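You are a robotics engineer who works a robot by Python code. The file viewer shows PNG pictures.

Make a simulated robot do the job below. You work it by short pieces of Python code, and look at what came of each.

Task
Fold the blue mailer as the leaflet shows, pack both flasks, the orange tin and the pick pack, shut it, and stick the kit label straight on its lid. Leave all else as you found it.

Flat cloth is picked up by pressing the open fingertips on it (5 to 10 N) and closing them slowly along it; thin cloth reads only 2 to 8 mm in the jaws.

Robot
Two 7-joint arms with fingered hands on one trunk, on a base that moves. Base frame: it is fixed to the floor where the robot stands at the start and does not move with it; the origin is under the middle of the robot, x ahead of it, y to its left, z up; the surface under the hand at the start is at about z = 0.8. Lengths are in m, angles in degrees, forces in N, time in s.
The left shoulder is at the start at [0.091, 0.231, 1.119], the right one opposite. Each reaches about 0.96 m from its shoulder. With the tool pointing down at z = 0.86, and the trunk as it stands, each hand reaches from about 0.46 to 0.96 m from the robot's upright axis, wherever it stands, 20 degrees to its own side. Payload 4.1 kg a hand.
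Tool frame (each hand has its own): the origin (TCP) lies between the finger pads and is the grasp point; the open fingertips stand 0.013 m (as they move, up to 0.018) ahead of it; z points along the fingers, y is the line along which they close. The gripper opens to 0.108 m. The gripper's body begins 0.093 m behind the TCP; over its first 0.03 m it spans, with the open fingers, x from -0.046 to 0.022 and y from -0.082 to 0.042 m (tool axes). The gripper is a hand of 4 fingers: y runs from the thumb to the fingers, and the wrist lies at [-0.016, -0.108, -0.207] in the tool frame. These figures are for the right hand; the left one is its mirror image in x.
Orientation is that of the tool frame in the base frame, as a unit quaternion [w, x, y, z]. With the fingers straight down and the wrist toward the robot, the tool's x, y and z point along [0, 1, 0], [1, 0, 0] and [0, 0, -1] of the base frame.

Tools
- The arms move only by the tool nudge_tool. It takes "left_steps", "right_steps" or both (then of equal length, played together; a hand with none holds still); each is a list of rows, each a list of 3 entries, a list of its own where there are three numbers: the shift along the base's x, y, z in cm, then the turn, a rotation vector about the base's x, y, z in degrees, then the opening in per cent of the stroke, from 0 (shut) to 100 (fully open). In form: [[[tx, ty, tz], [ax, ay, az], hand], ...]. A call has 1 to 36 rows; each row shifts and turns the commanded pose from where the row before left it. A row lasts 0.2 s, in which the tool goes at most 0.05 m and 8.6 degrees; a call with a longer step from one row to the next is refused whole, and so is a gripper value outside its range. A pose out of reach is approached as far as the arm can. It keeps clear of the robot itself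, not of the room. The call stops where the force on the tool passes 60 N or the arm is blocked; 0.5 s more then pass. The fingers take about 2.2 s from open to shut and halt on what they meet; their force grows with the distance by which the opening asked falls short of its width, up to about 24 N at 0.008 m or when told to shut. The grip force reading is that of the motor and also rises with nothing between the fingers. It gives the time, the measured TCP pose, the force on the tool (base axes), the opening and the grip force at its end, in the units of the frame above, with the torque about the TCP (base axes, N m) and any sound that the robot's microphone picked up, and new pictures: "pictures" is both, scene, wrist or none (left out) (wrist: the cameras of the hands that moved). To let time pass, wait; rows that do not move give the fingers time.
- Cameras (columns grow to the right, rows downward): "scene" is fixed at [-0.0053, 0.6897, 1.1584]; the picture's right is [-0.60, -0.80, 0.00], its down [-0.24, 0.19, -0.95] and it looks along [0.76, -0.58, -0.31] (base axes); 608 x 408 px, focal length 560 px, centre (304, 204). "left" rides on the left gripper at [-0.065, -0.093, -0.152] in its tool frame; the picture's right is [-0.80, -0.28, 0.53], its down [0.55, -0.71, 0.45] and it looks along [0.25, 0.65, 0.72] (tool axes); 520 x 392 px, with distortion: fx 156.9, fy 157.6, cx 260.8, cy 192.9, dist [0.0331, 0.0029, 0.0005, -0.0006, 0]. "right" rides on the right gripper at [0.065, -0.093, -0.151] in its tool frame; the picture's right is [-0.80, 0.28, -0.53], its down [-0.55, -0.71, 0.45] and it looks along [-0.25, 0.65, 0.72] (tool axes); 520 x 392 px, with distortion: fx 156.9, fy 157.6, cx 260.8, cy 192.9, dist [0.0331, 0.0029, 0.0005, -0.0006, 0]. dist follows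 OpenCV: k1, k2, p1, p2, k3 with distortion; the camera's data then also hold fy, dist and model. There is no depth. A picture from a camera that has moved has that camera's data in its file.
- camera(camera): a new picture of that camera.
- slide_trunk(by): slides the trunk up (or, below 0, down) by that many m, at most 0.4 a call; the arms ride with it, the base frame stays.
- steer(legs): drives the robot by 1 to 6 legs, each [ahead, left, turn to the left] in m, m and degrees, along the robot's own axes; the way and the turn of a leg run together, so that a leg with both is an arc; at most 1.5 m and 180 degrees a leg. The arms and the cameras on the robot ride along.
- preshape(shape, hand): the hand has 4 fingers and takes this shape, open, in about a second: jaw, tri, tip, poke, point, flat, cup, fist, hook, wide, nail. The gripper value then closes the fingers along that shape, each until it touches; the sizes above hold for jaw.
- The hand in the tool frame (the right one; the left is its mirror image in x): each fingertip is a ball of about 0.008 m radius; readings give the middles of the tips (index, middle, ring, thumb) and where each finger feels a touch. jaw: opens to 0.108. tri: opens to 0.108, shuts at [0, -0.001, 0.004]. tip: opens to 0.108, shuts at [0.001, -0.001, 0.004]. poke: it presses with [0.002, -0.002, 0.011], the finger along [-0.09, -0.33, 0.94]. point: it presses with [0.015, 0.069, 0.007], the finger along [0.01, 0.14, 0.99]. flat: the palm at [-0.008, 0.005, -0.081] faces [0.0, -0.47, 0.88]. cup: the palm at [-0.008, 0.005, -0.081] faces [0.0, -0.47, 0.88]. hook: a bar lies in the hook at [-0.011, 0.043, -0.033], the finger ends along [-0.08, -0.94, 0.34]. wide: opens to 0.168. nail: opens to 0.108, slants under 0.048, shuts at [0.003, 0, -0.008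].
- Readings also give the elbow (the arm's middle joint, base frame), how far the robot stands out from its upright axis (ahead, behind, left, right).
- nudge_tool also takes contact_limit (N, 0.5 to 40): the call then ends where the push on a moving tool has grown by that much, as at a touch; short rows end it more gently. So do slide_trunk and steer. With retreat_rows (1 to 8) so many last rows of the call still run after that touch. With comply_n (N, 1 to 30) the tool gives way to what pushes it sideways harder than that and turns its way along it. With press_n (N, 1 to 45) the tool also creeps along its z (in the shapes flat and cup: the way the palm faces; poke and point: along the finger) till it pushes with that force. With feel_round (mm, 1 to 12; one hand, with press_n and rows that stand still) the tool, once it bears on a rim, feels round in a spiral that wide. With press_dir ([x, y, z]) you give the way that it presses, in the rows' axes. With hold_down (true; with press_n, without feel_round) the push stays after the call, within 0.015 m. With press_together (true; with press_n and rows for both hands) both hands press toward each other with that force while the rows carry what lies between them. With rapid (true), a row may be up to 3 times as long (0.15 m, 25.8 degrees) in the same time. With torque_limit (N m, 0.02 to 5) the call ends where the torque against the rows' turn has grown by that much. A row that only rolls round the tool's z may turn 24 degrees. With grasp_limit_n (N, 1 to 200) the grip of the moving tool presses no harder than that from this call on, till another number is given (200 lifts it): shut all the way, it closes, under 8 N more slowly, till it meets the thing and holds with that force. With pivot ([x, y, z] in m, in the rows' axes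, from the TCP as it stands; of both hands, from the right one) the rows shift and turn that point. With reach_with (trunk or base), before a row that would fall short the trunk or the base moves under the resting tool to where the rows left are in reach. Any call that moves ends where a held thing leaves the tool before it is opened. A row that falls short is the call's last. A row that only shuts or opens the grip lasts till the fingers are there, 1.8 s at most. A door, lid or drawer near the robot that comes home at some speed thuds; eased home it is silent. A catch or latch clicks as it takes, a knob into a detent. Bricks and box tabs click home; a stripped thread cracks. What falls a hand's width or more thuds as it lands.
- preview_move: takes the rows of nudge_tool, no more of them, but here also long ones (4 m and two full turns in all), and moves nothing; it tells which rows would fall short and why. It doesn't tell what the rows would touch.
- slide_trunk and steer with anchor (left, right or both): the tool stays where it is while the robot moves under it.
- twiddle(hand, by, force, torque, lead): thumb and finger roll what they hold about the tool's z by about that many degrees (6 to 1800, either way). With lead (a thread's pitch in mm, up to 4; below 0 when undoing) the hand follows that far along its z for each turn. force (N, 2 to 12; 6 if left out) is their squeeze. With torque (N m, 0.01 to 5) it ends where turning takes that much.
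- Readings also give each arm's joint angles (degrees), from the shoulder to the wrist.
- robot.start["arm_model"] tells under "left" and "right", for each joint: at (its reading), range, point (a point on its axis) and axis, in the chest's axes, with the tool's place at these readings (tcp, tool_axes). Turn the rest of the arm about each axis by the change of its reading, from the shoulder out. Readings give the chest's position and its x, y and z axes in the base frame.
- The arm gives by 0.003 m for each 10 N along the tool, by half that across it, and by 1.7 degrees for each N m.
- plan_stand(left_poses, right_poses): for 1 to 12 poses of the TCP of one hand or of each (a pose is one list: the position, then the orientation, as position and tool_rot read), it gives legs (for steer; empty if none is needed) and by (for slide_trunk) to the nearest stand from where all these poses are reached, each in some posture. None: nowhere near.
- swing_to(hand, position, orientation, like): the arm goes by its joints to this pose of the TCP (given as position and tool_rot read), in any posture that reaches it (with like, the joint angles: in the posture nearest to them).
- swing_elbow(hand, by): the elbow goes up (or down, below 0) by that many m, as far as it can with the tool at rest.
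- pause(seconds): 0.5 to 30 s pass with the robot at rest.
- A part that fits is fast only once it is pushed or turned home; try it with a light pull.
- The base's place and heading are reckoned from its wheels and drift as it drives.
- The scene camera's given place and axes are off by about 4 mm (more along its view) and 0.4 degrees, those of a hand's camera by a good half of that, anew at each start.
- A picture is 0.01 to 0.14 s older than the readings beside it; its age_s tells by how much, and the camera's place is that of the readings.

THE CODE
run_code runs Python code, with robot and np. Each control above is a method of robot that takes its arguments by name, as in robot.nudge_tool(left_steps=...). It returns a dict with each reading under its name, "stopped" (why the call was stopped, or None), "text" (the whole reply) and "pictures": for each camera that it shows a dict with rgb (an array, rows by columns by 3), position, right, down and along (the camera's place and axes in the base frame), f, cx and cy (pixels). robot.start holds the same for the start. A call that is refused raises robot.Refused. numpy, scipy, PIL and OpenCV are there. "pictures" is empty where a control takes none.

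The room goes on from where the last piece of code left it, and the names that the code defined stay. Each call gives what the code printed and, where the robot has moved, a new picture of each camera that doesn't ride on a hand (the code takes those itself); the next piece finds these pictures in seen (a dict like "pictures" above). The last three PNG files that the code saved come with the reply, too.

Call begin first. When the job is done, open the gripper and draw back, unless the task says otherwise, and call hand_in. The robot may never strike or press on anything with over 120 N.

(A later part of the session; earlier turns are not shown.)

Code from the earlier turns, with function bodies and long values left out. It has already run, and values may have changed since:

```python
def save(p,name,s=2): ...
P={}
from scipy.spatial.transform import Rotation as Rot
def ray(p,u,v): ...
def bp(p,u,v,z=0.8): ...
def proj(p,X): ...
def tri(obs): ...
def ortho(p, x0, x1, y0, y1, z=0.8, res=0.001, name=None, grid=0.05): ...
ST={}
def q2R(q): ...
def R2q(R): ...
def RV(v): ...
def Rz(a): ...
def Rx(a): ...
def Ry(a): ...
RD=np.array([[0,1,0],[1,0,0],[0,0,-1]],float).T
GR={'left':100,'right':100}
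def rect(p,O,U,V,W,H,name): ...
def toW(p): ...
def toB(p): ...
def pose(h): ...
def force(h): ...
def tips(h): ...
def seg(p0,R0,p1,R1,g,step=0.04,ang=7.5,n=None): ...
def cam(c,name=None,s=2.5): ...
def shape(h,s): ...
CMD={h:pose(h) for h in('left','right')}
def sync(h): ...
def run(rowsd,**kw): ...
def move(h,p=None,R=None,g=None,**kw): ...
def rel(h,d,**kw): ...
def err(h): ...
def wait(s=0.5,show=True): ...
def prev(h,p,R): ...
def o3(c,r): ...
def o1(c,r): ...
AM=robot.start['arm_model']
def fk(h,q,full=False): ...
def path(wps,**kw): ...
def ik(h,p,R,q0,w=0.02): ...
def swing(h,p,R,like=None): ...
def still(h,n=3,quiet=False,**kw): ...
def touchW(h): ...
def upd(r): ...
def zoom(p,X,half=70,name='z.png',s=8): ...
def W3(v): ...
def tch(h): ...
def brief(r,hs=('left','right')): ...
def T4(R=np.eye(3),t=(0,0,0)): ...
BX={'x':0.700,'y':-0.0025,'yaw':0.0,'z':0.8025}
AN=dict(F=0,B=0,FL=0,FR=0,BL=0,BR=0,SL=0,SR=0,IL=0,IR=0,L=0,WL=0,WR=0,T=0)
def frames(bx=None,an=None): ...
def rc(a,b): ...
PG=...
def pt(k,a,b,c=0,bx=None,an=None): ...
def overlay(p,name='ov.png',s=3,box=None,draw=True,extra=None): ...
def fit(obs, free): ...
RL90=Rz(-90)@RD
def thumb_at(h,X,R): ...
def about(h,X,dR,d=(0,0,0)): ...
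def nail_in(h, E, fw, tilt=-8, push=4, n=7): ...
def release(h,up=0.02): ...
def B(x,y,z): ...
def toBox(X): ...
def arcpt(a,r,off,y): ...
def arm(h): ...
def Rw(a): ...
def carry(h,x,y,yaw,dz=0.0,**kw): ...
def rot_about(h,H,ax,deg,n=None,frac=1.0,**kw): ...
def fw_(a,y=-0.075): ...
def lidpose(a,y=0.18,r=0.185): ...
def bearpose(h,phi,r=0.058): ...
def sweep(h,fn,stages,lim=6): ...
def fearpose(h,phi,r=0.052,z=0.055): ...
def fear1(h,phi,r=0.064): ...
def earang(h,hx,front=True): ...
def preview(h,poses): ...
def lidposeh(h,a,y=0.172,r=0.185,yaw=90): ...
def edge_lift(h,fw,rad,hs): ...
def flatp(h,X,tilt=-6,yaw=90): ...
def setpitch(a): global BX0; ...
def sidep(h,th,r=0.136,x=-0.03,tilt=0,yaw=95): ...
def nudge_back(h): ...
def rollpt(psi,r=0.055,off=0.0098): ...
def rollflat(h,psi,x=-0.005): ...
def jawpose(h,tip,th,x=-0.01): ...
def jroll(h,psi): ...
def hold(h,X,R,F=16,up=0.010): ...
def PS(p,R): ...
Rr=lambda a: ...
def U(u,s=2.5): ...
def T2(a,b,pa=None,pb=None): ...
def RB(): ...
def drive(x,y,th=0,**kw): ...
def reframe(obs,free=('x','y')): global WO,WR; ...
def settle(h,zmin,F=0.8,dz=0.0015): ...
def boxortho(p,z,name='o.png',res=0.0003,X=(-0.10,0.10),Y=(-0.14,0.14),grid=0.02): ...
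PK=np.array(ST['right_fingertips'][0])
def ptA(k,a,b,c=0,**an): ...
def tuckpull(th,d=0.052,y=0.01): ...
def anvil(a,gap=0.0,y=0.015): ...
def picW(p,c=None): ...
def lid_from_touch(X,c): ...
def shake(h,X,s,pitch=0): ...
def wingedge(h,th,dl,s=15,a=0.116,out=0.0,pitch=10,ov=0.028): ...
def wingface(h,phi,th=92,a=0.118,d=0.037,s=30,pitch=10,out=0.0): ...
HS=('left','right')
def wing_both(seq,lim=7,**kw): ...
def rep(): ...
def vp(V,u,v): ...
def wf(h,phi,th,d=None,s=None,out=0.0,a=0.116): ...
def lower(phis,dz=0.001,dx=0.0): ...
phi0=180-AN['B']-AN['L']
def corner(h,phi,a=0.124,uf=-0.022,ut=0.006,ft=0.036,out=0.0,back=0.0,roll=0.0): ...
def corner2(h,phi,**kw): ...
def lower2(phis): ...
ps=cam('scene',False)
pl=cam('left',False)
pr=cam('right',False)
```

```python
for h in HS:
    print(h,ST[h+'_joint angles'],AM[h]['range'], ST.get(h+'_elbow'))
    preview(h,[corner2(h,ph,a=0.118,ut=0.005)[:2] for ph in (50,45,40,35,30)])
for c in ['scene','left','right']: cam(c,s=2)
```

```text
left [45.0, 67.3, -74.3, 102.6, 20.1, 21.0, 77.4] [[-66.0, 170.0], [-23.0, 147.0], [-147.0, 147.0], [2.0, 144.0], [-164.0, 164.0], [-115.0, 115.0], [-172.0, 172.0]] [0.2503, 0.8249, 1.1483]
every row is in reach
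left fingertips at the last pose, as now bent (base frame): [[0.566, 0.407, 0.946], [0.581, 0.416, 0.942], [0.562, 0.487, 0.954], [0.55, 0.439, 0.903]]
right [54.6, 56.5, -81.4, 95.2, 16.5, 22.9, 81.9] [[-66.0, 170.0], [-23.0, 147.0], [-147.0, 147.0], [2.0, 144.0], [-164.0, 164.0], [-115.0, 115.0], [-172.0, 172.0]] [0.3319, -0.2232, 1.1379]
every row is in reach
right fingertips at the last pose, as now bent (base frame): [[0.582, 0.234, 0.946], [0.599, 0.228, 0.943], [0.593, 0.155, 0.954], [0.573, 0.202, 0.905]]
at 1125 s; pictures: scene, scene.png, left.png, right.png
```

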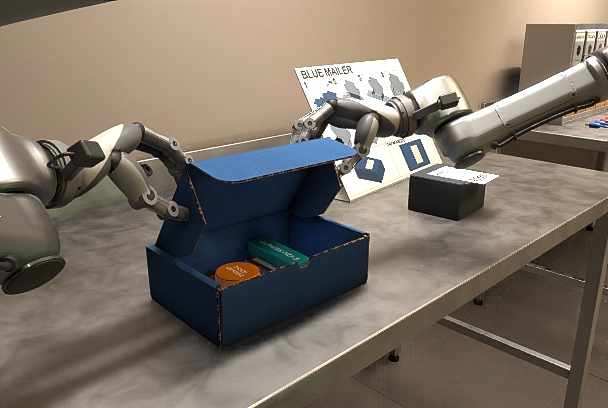

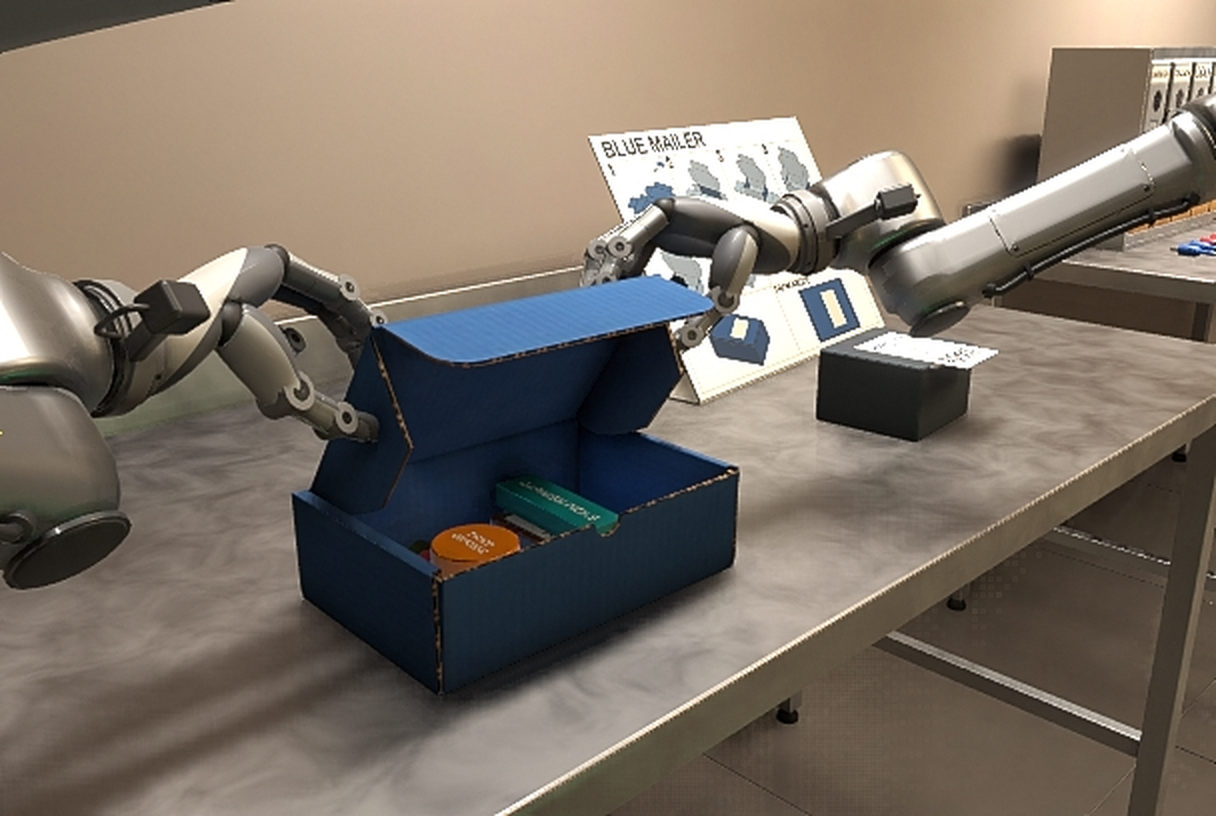

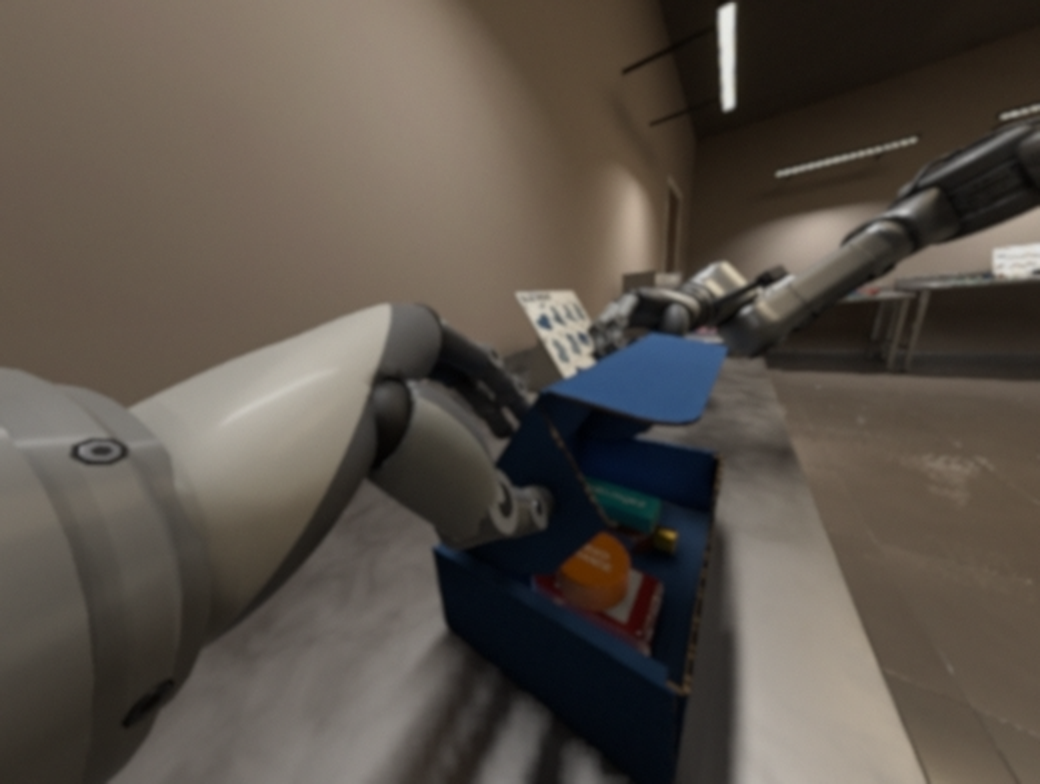

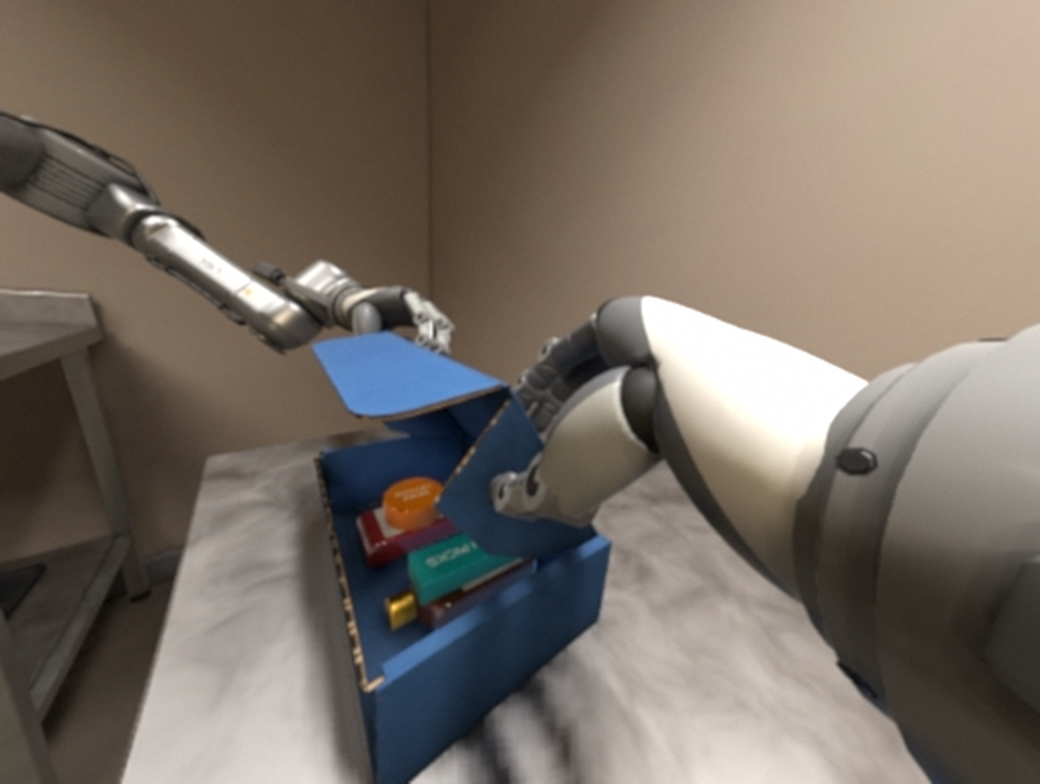

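```python
for h in HS:
    for ph in (52,48,45,40): 
        p,R,g=corner2(h,ph,a=0.118,ut=0.005); print(h,ph,(p-pose(h)[0]).round(4),np.degrees(Rot.from_matrix(R@pose(h)[1].T).as_rotvec()).round(1),g,GR[h])
r=path({h:[corner2(h,47,a=0.118,ut=0.005)] for h in HS},step=0.004,ang=2); print(r['stopped']); print(r['text'][:1500]); rep()
```

```text
left 52 [-0.0007 -0.0008 -0.0006] [-0.3  0.   0.6] 35.099943437772744 35.099943437772716
left 48 [-0.0066 -0.0006 -0.0066] [ 0.4 -4.7  1.4] 35.09994343777272 35.099943437772716
left 45 [-0.0108 -0.0004 -0.0113] [ 0.3 -7.7  1.4] 35.099943437772716 35.099943437772716
left 40 [-0.0171 -0.0002 -0.0197] [  0.  -12.7   1.4] 35.0999434377727 35.099943437772716
right 52 [-0.0002  0.0009  0.001 ] [0.1 0.6 0.4] 35.0999434377728 35.099943437772765
right 48 [-0.0062  0.0012 -0.005 ] [-1.1 -4.1 -0.4] 35.099943437772765 35.099943437772765
right 45 [-0.0103  0.0014 -0.0097] [-1.2 -7.1 -0.5] 35.099943437772765 35.099943437772765
right 40 [-0.0166  0.0016 -0.0181] [ -1.3 -12.1  -0.5] 35.09994343777274 35.099943437772765
t=1126.5  | l p=[0.5933 0.186  0.957 ] F=[-0.3  2.6  1.6] op=0.0389 gf=0.0 tch=[[0.5976, 0.1654, 0.9692], None, None, [0.5779, 0.1913, 0.9367]] | r p=[ 0.5831 -0.0307  0.9587] F=[ 0.1 -1.6  1.3] op=0.0378 gf=0.0 tch=[[0.5874, -0.0098, 0.9706], None, None, [0.5681, -0.0355, 0.9415]] 
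None
time: 1126.5
left_position: [0.5802, 0.4303, 0.957]
left_tool_rot: [0.394, 0.844, 0.347, -0.108]
left_contact_force: [-0.6, 2.5, 1.6]
left_torque: [0.06, 0.03, -0.04]
left_opening: 0.0389
left_grip_force: 0.0
left_shape: tri
left_fingertips: [[-0.0095, 0.0274, 0.0044], [0.0088, 0.0263, 0.0039], [0.0277, -0.0073, -0.0595], [0.002, -0.0271, 0.0031]]
left_touch: [[-0.0104, 0.0207, 0.0072], -, -, [-0.0009, -0.0242, 0.0096]]
left_joint angles: [37.8, 66.1, -66.9, 105.2, 18.9, 17.3, 70.0]
left_elbow: [0.2299, 0.8271, 1.1211]
right_position: [0.5984, 0.2142, 0.9587]
right_tool_rot: [-0.147, 0.267, 0.873, 0.381]
right_contact_force: [0.3, -1.6, 1.3]
right_torque: [-0.01, 0.0, -0.04]
right_opening: 0.0378
right_grip_force: 0.0
right_shape: tri
right_fingertips: [[0.0106, 0.0257, 0.0036], [-0.0084, 0.0255, 0.0034], [-0.027, -0.008, -0.0589], [-0.0018, -0.0282, 0.003]]
right_touch: [[0.0118, 0.0199, 0.0078], -, -, [0.0013, -0.0222, 0.0072]]
right_joint angles: [50.4, 56.3, -77.2, 97.3, 14.7, 20.7, 76.4]
right_elbow: [0.3176, -0.2274, 1.1229]
left joints allow a turn about the tool's z of: [360.0, -160.0]
right joints allow a turn about the tool's z of: [170.0, -360.0]
trunk travel left (down, up): [-0.744, 0.196]
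robot x, y, heading: [-0.0249, 0.2666, 0.6]
stands out: [0.686, 0.289, 0.629, 0.578]
chest position: [-0.018, 0.269, 1.2373]
chest axes: [[0.9999, 0.0136, -0.0039], [-0.0136, 0.9999, -0.0003], [0.0038, 0.0004, 1.0]]
[[array([-0.004,  0.088,  0.169]), array([-0.025,  0.113,  0.137])], [array([-0.008, -0.087,  0.171]), array([-0.026, -0.114,  0.141])]] [-0.4  2.5  1.6] [ 0.2 -1.6  1.3]
at 1127 s; pictures: scene
```

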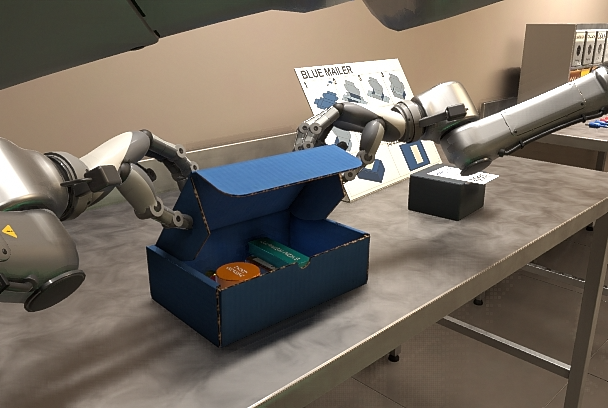

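```python
for ph in (42,37,32):
    r=path({h:[corner2(h,ph,a=0.118,ut=0.005)] for h in HS},step=0.004,ang=2,quiet=True); print(ph,r['stopped'],'reach' in r['text'],ST['left_elbow'],ST['right_elbow']); rep()
    if r['stopped']: break
AN['L']=180-AN['B']-32
p=cam('scene',False); overlay(p,'s.png',3,(100,100,460,360))
for c in ['left','right']: overlay(cam(c,False),c+'.png',2.5)
```

```text
42 None False [0.2171, 0.829, 1.1006] [0.3052, -0.2359, 1.1008]
[[array([-0.03 ,  0.114,  0.13 ])], [array([-0.015, -0.087,  0.162]), array([-0.032, -0.114,  0.131])]] [0.1 1.7 1.1] [ 1.4 -1.9  1.1]
37 None False [0.2035, 0.8247, 1.0736] [0.2951, -0.2345, 1.0794]
[[array([-0.022,  0.086,  0.151]), array([-0.036,  0.113,  0.118])], [array([-0.023, -0.087,  0.153]), array([-0.036, -0.114,  0.12 ])]] [0.6 2.7 0.9] [ 0.9 -2.1  0.6]
32 None False [0.1865, 0.8175, 1.057] [0.2783, -0.2334, 1.0606]
[[array([-0.028,  0.088,  0.144]), array([-0.039,  0.113,  0.108])], [array([-0.028, -0.085,  0.145]), array([-0.038, -0.111,  0.111])]] [-0.3  0.8  1. ] [-0.9 -1.7  0.4]
at 1130 s; pictures: scene, s.png, left.png, right.png
```

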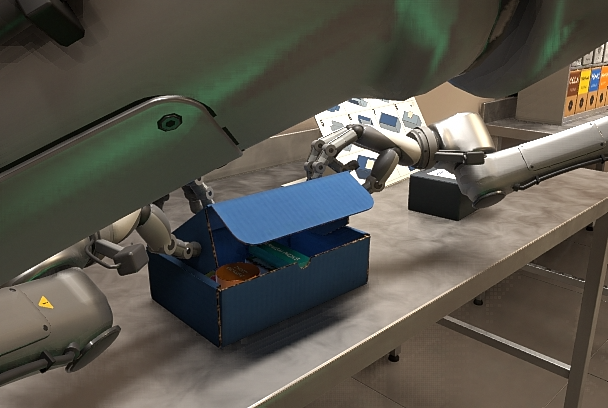

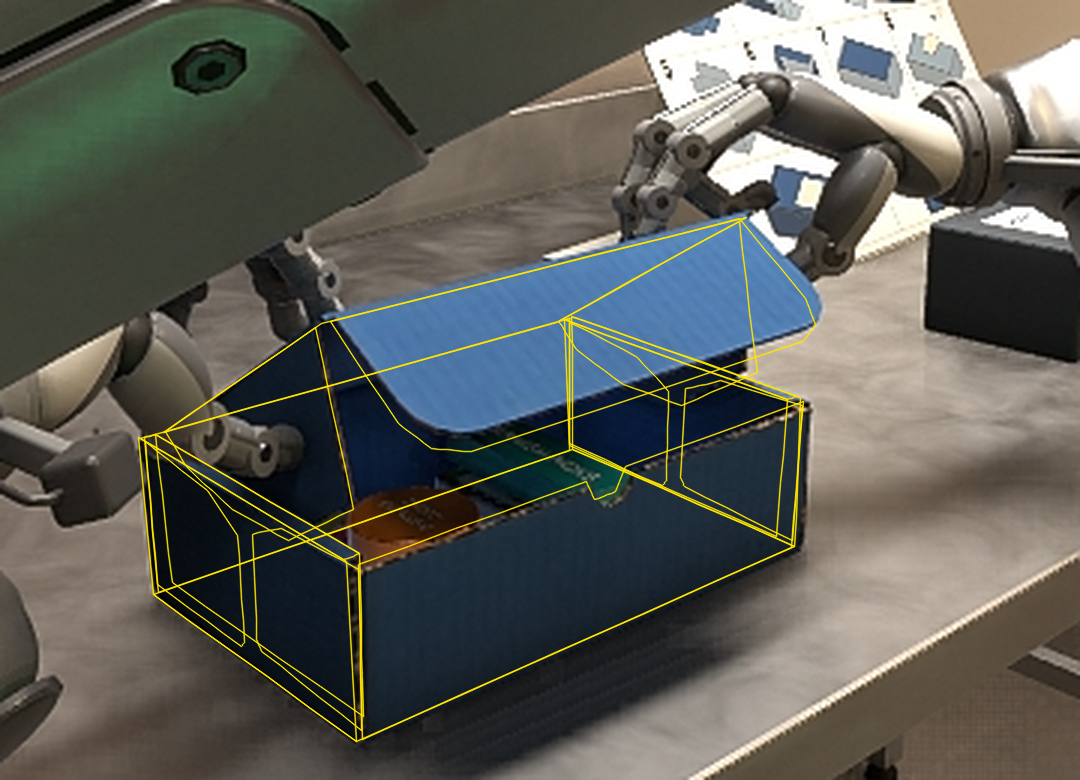

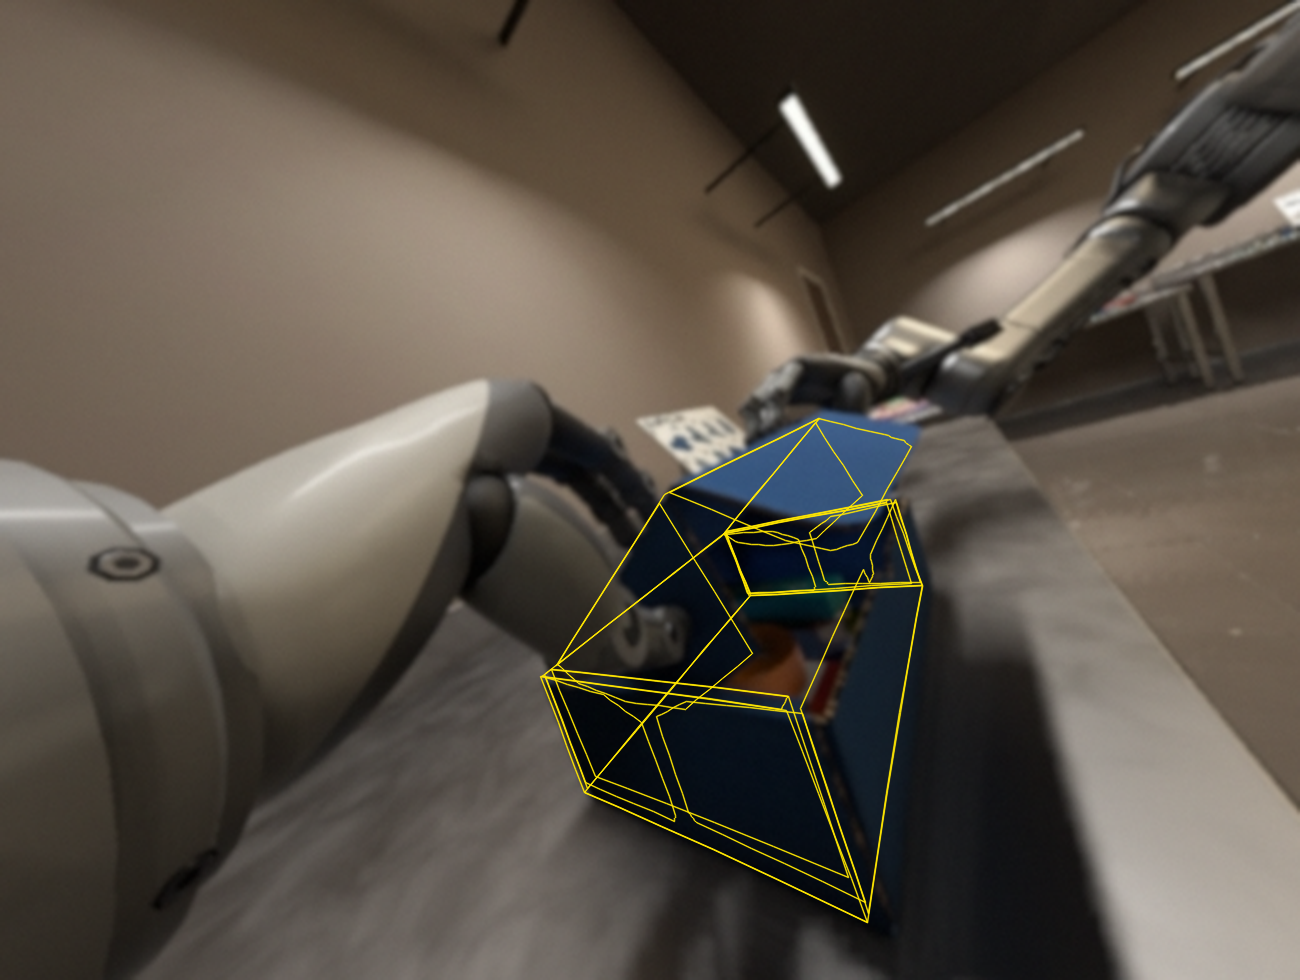

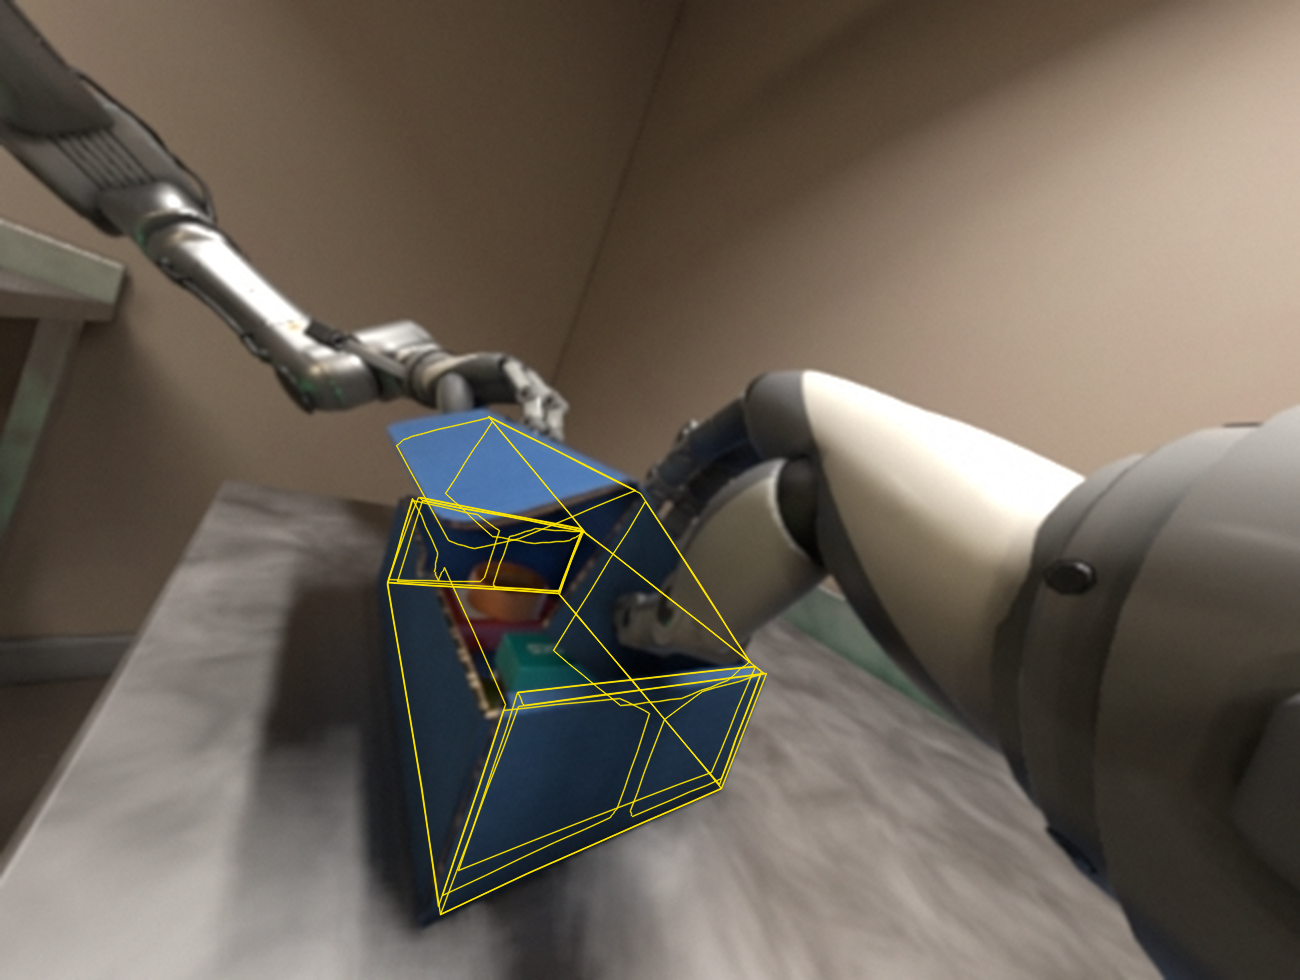

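```python
BX['x']-=0.002
for h in HS:
    for ph in (32,14):
        p,R,g=corner2(h,ph,a=0.118,ut=0.030,ft=0.020); print(h,ph,p.round(3),g,(p+R@np.array([0,-0.108,-0.207])).round(3))
r=path({h:[corner2(h,32,a=0.118,ut=0.018,ft=0.029),corner2(h,32,a=0.118,ut=0.030,ft=0.020)] for h in HS},step=0.003,ang=2.5,quiet=True); print(r['stopped'],'reach' in r['text'],ST['left_elbow'],ST['right_elbow']); rep()
for ph in (27,22,17,13):
    r=path({h:[corner2(h,ph,a=0.118,ut=0.030,ft=0.020)] for h in HS},step=0.004,ang=2,quiet=True); print(ph,r['stopped'],'reach' in r['text'],ST['left_elbow'],ST['right_elbow']); rep()
    if r['stopped'] or max(np.linalg.norm(force(h)) for h in HS)>7: break
AN['L']=180-AN['B']-ph; AN['T']=58
p=cam('scene',False); overlay(p,'s.png',3,(100,100,460,360))
for c in ['left','right']: overlay(cam(c,False),c+'.png',2.5)
```

```text
left 32 [0.578 0.197 0.939] 41.467621825422285 [0.552 0.38  1.081]
left 14 [0.564 0.197 0.904] 41.46762182542229 [0.496 0.383 1.029]
right 32 [ 0.569 -0.041  0.939] 41.4676218254223 [ 0.529 -0.222  1.081]
right 14 [ 0.555 -0.04   0.904] 41.46762182542232 [ 0.473 -0.22   1.029]
None False [0.2841, 0.8178, 1.2151] [0.3658, -0.2063, 1.2126]
[[array([-0.027,  0.081,  0.141])], None] [ 1.4 -1.   1.4] [-0.3  0.  -0.4]
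27 None False [0.2707, 0.8252, 1.198] [0.3549, -0.2204, 1.1961]
[[array([-0.034,  0.084,  0.132])], [array([-0.033, -0.083,  0.132])]] [ 0.6 -0.5  0.8] [ 0.1 -0.4  0.3]
22 None False [0.2582, 0.8315, 1.181] [0.3445, -0.23, 1.1797]
[[array([-0.038,  0.082,  0.121])], None] [1.8 0.  1.3] [ 0.3  0.2 -0.3]
17 None False [0.2403, 0.8343, 1.1547] [0.3336, -0.2332, 1.1567]
[[array([-0.043,  0.083,  0.11 ])], None] [0.7 1.4 1.9] [-0.1  0.4  0.6]
13 None False [0.2282, 0.8335, 1.1353] [0.3222, -0.2355, 1.139]
[[array([-0.045,  0.083,  0.103])], [array([-0.043, -0.08 ,  0.104])]] [1.1 0.2 1. ] [ 0.5 -0.3  0.7]
at 1138 s; pictures: scene, s.png, left.png, right.png
```

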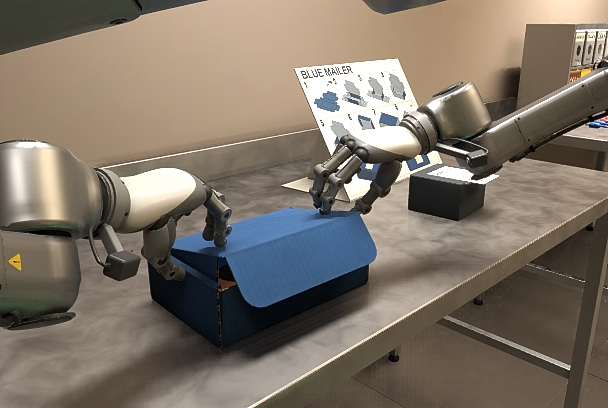

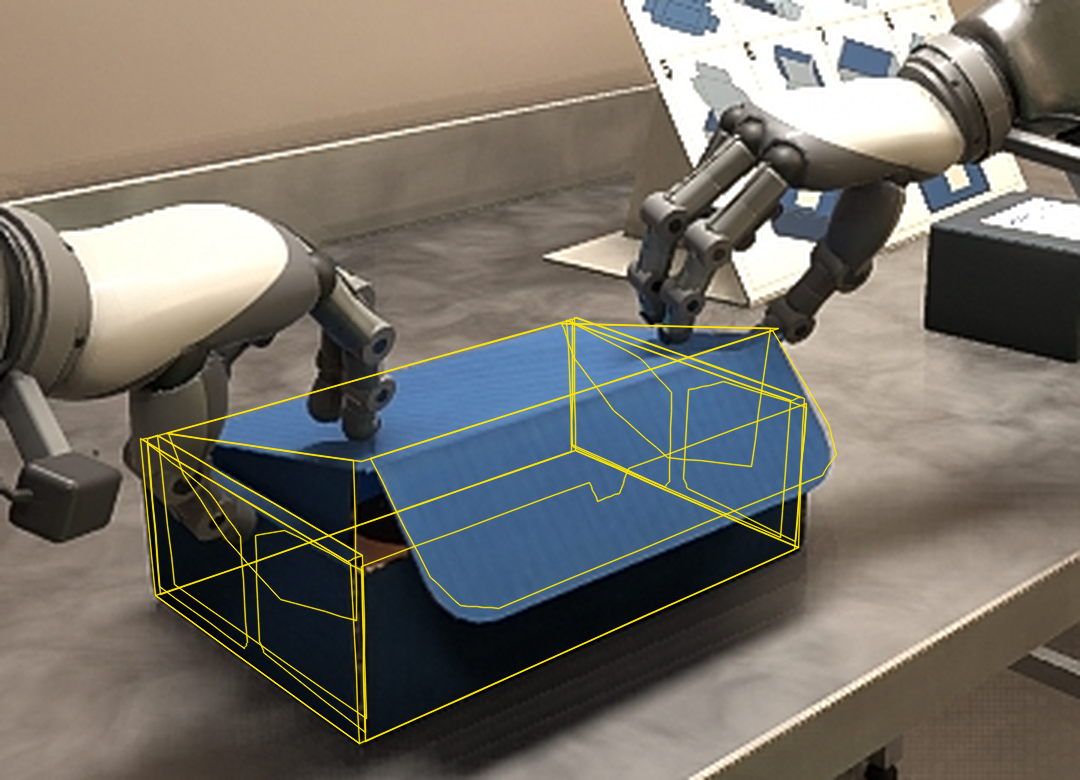

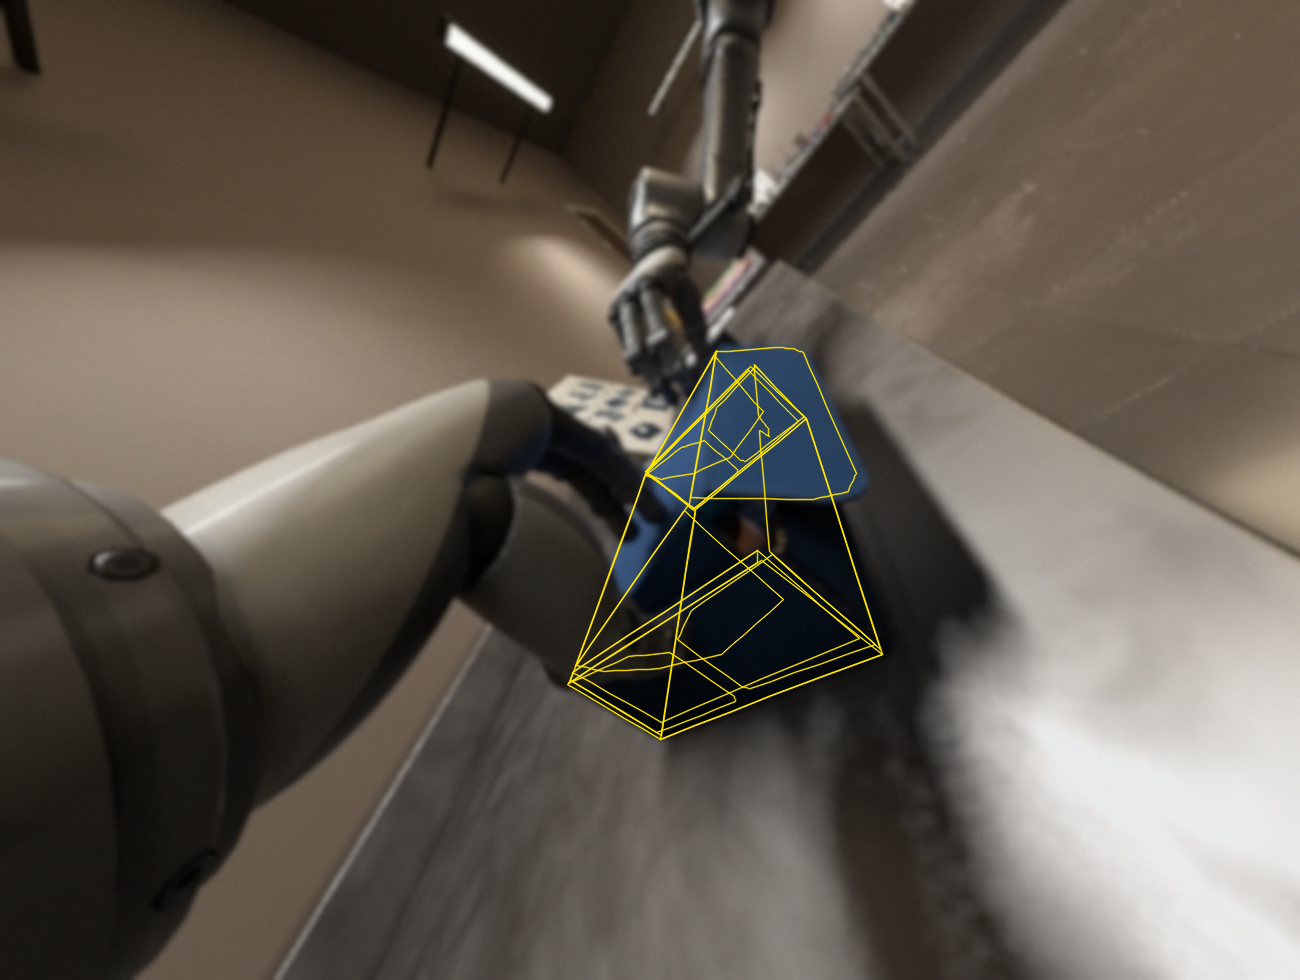

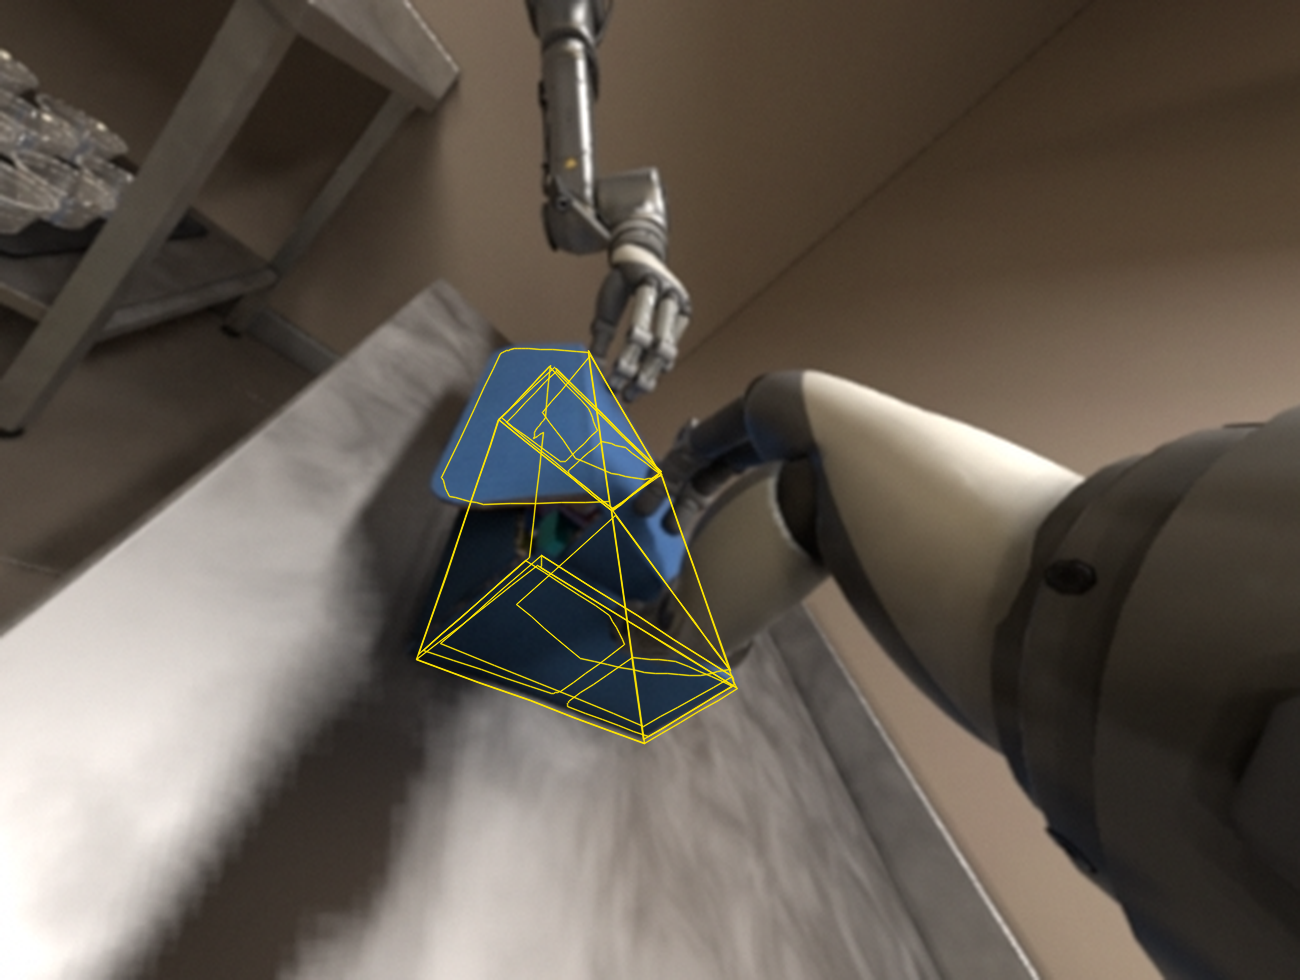

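```python
for ph in (19,25,31,37):
    r=path({h:[corner2(h,ph,a=0.118,ut=0.030,ft=0.020)] for h in HS},step=0.005,ang=2,quiet=True); print(ph,r['stopped'],'reach' in r['text']); rep()
path({h:[(CMD[h][0]+np.array([0,0.02*(1 if h=='left' else -1),0.05]),None,None)] for h in HS})
for c in ['scene','left','right']: cam(c,False)
AN['L']=180-AN['B']-30
overlay(P['scene'],'s.png',3,(100,100,460,360))
for c in ['left','right']: overlay(P[c],c+'.png',2.5)
```

```text
19 None False
[None, [array([-0.041, -0.08 ,  0.115])]] [-0.4  0.9 -0.6] [-0.8 -0.1  1.7]
25 None False
[None, None] [-0.4  0.4  0.1] [-0.7  1.1  0. ]
31 None False
[None, None] [0.8 0.4 0. ] [-0.7  0.3  0.5]
37 None False
[None, None] [-0.1  1.2  0.3] [ 0.5 -0.   0. ]
t=1143.6  | l p=[0.5833 0.2154 0.9972] F=[ 0.5  0.5 -0.5] op=0.0457 gf=0.1 | r p=[ 0.5752 -0.061   0.9964] F=[-0.   0.4 -0.2] op=0.0448 gf=0.0
at 1144 s; pictures: scene, s.png, left.png, right.png
```

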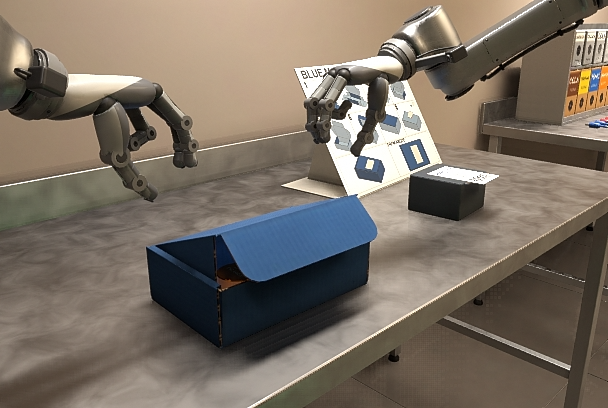

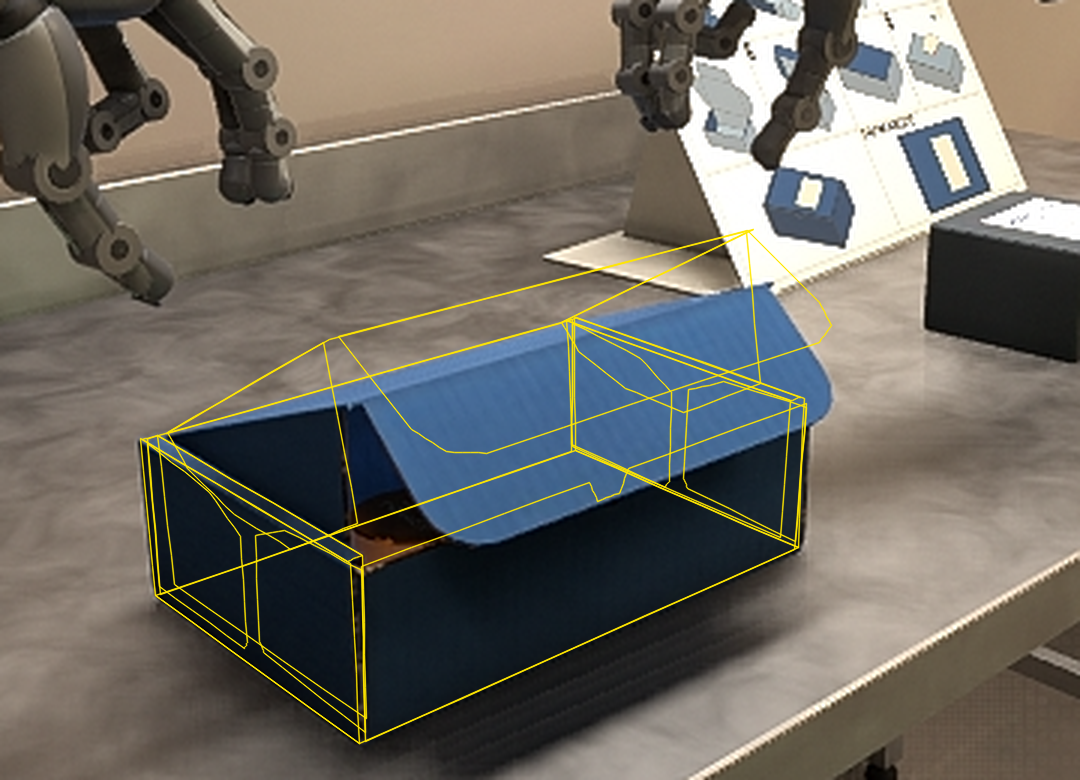

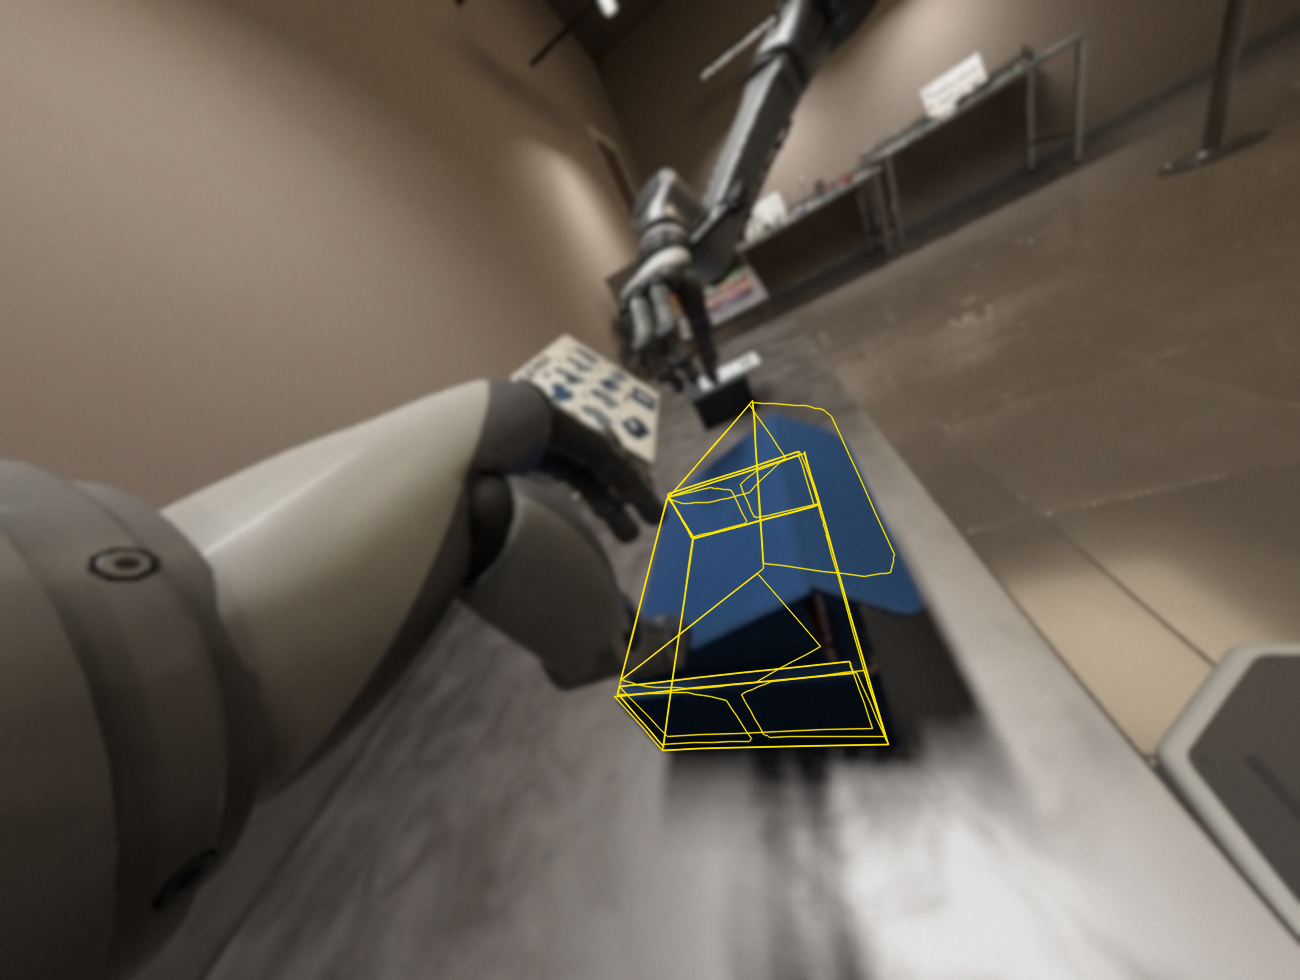

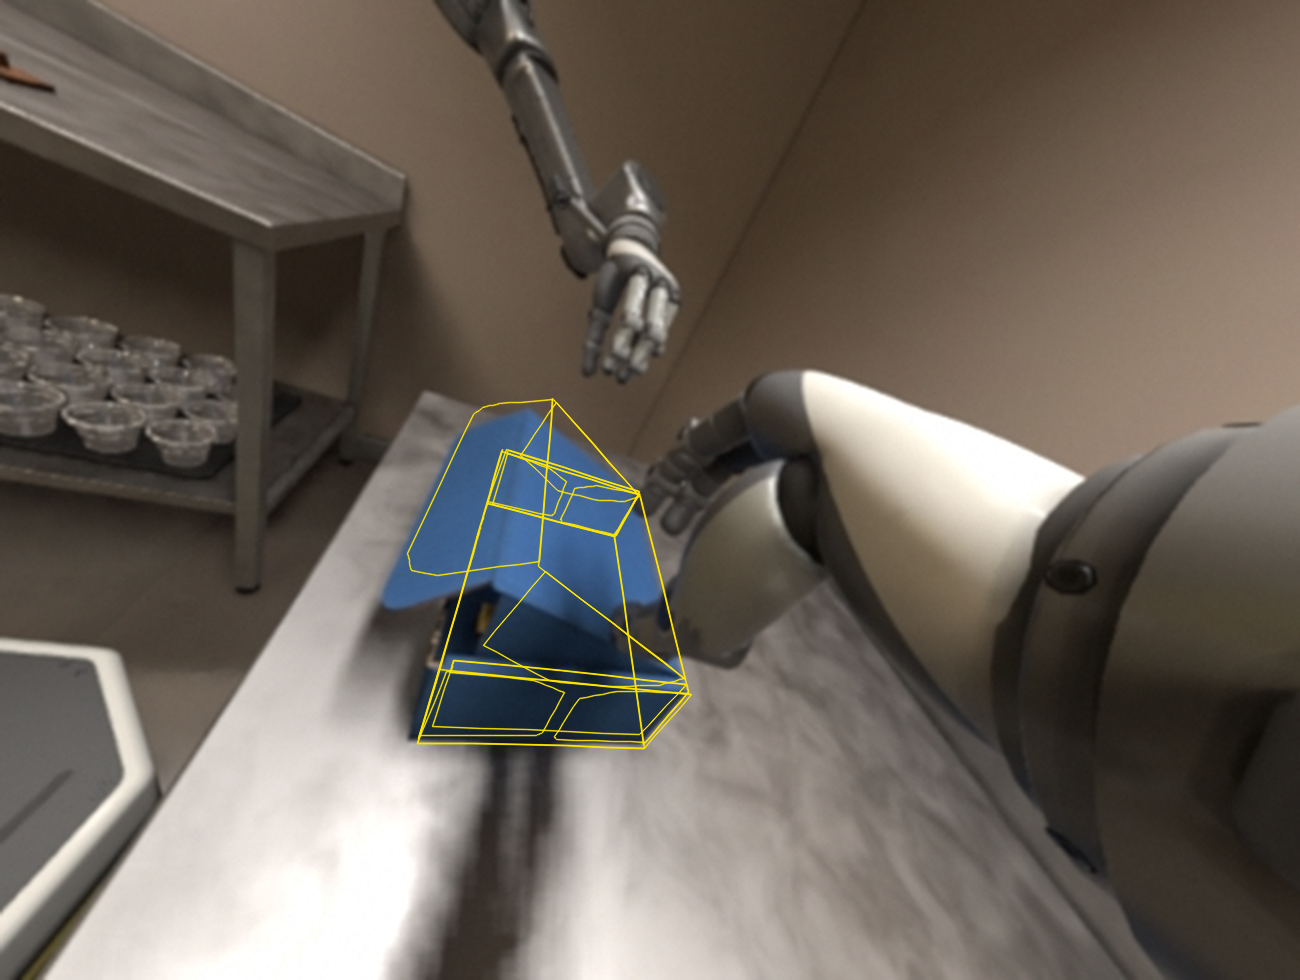

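```python
print(PK, RL90, RD, PG['T'],PG['WL'],PG['F'])
def Rf(pitch,yaw=0): return Rz(yaw+BX['yaw'])@Ry(-(90-pitch))@RD
AN['L']=180-AN['B']-20.5
print(toBox(pt('T',0.068,0)),toBox(pt('T',0,0)))
R=Rf(42,20); p=B(-0.16,0.02,0.17)
preview('right',[(CMD['right'][0]+np.array([-0.05,0,0.03]),CMD['right'][1]),(p,R),(B(-0.10,0.03,0.10),R)])
```

```text
[0.0031 0.0005 0.0029] [[ 1.  0.  0.]
 [ 0. -1.  0.]
 [ 0.  0. -1.]] [[ 0.  1.  0.]
 [ 1.  0.  0.]
 [ 0.  0. -1.]] [[ 0.    -0.11 ]
 [ 0.05  -0.11 ]
 [ 0.064 -0.104]
 [ 0.07  -0.09 ]
 [ 0.07   0.09 ]
 [ 0.064  0.104]
 [ 0.05   0.11 ]
 [ 0.     0.11 ]] [[ 0.    -0.002]
 [ 0.018 -0.008]
 [ 0.045 -0.035]
 [ 0.067 -0.072]
 [ 0.067 -0.13 ]
 [ 0.    -0.153]] [[ 0.    -0.123]
 [ 0.076 -0.123]
 [ 0.076 -0.011]
 [ 0.066 -0.006]
 [ 0.066  0.006]
 [ 0.076  0.011]
 [ 0.076  0.123]
 [ 0.     0.123]]
[-0.122   0.      0.0914] [-0.0681  0.      0.1328]
every row is in reach
right fingertips at the last pose, as now bent (base frame): [[0.511, 0.363, 0.919], [0.519, 0.346, 0.919], [0.462, 0.299, 0.933], [0.48, 0.334, 0.875]]
at 1144 s; pictures: scene
```

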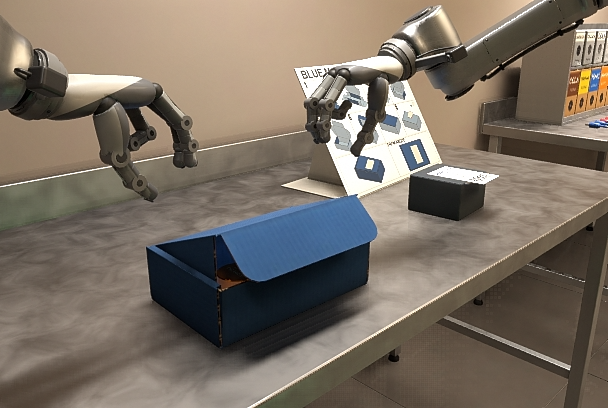

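```python
RLh=Rz(20+BX['yaw'])@Rx(-35)@RL90
shape('left','poke')
PKL=PK*np.array([-1,1,1])
print(PK)
move('left',B(0.02,0.150,0.17),RLh)
R=Rf(42,15)
path({'right':[(CMD['right'][0]+np.array([-0.05,0,0.03]),CMD['right'][1],60),(B(-0.15,0.02,0.17),R,60)]})
print(ST['left_joint angles'],ST['right_joint angles'],ST['left_elbow'],ST['right_elbow'],ST['left_fingertips'],ST['right_fingertips'])
for c in ['scene','left','right']: cam(c,False)
Vs=overlay(P['scene'],'s.png',4,(130,170,400,360))
Vl=overlay(P['left'],'l.png',4,(180,120,440,340)); Vr=overlay(P['right'],'r.png',4,(140,120,460,340))
```

```text
t=1145.2  | l p=[0.5834 0.2154 0.9969] F=[0.1 0.3 0. ] op=0.0002 gf=0.1 
[[-0.0017  0.005   0.0049]
 [ 0.0095 -0.0043 -0.0459]
 [ 0.027  -0.0082 -0.0552]
 [-0.0063 -0.0011 -0.0394]]
[0.0031 0.0005 0.0029]
t=1146.3  | l p=[0.6215 0.2246 0.9679] F=[0.3 0.3 0.1] op=0.0002 gf=0.0 
t=1149.0  | r p=[0.446  0.1062 0.97  ] F=[ 0.3 -0.7  0.2] op=0.0641 gf=0.1 
[50.5, 71.5, -78.0, 100.0, 7.3, 24.0, 60.1] [35.3, 25.9, -86.4, 125.8, -48.5, -84.0, 82.3] [0.2502, 0.8312, 1.184] [0.2835, -0.0841, 0.9539] [[-0.0016, 0.0004, 0.0028], [0.0102, -0.0038, -0.0509], [0.0272, -0.0078, -0.0606], [-0.0052, -0.0036, -0.0437]] [[0.0099, 0.0395, 0.0042], [-0.009, 0.0392, 0.004], [-0.027, -0.008, -0.0589], [-0.0044, -0.0395, 0.0031]]
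at 1149 s; pictures: scene, s.png, l.png, r.png
```

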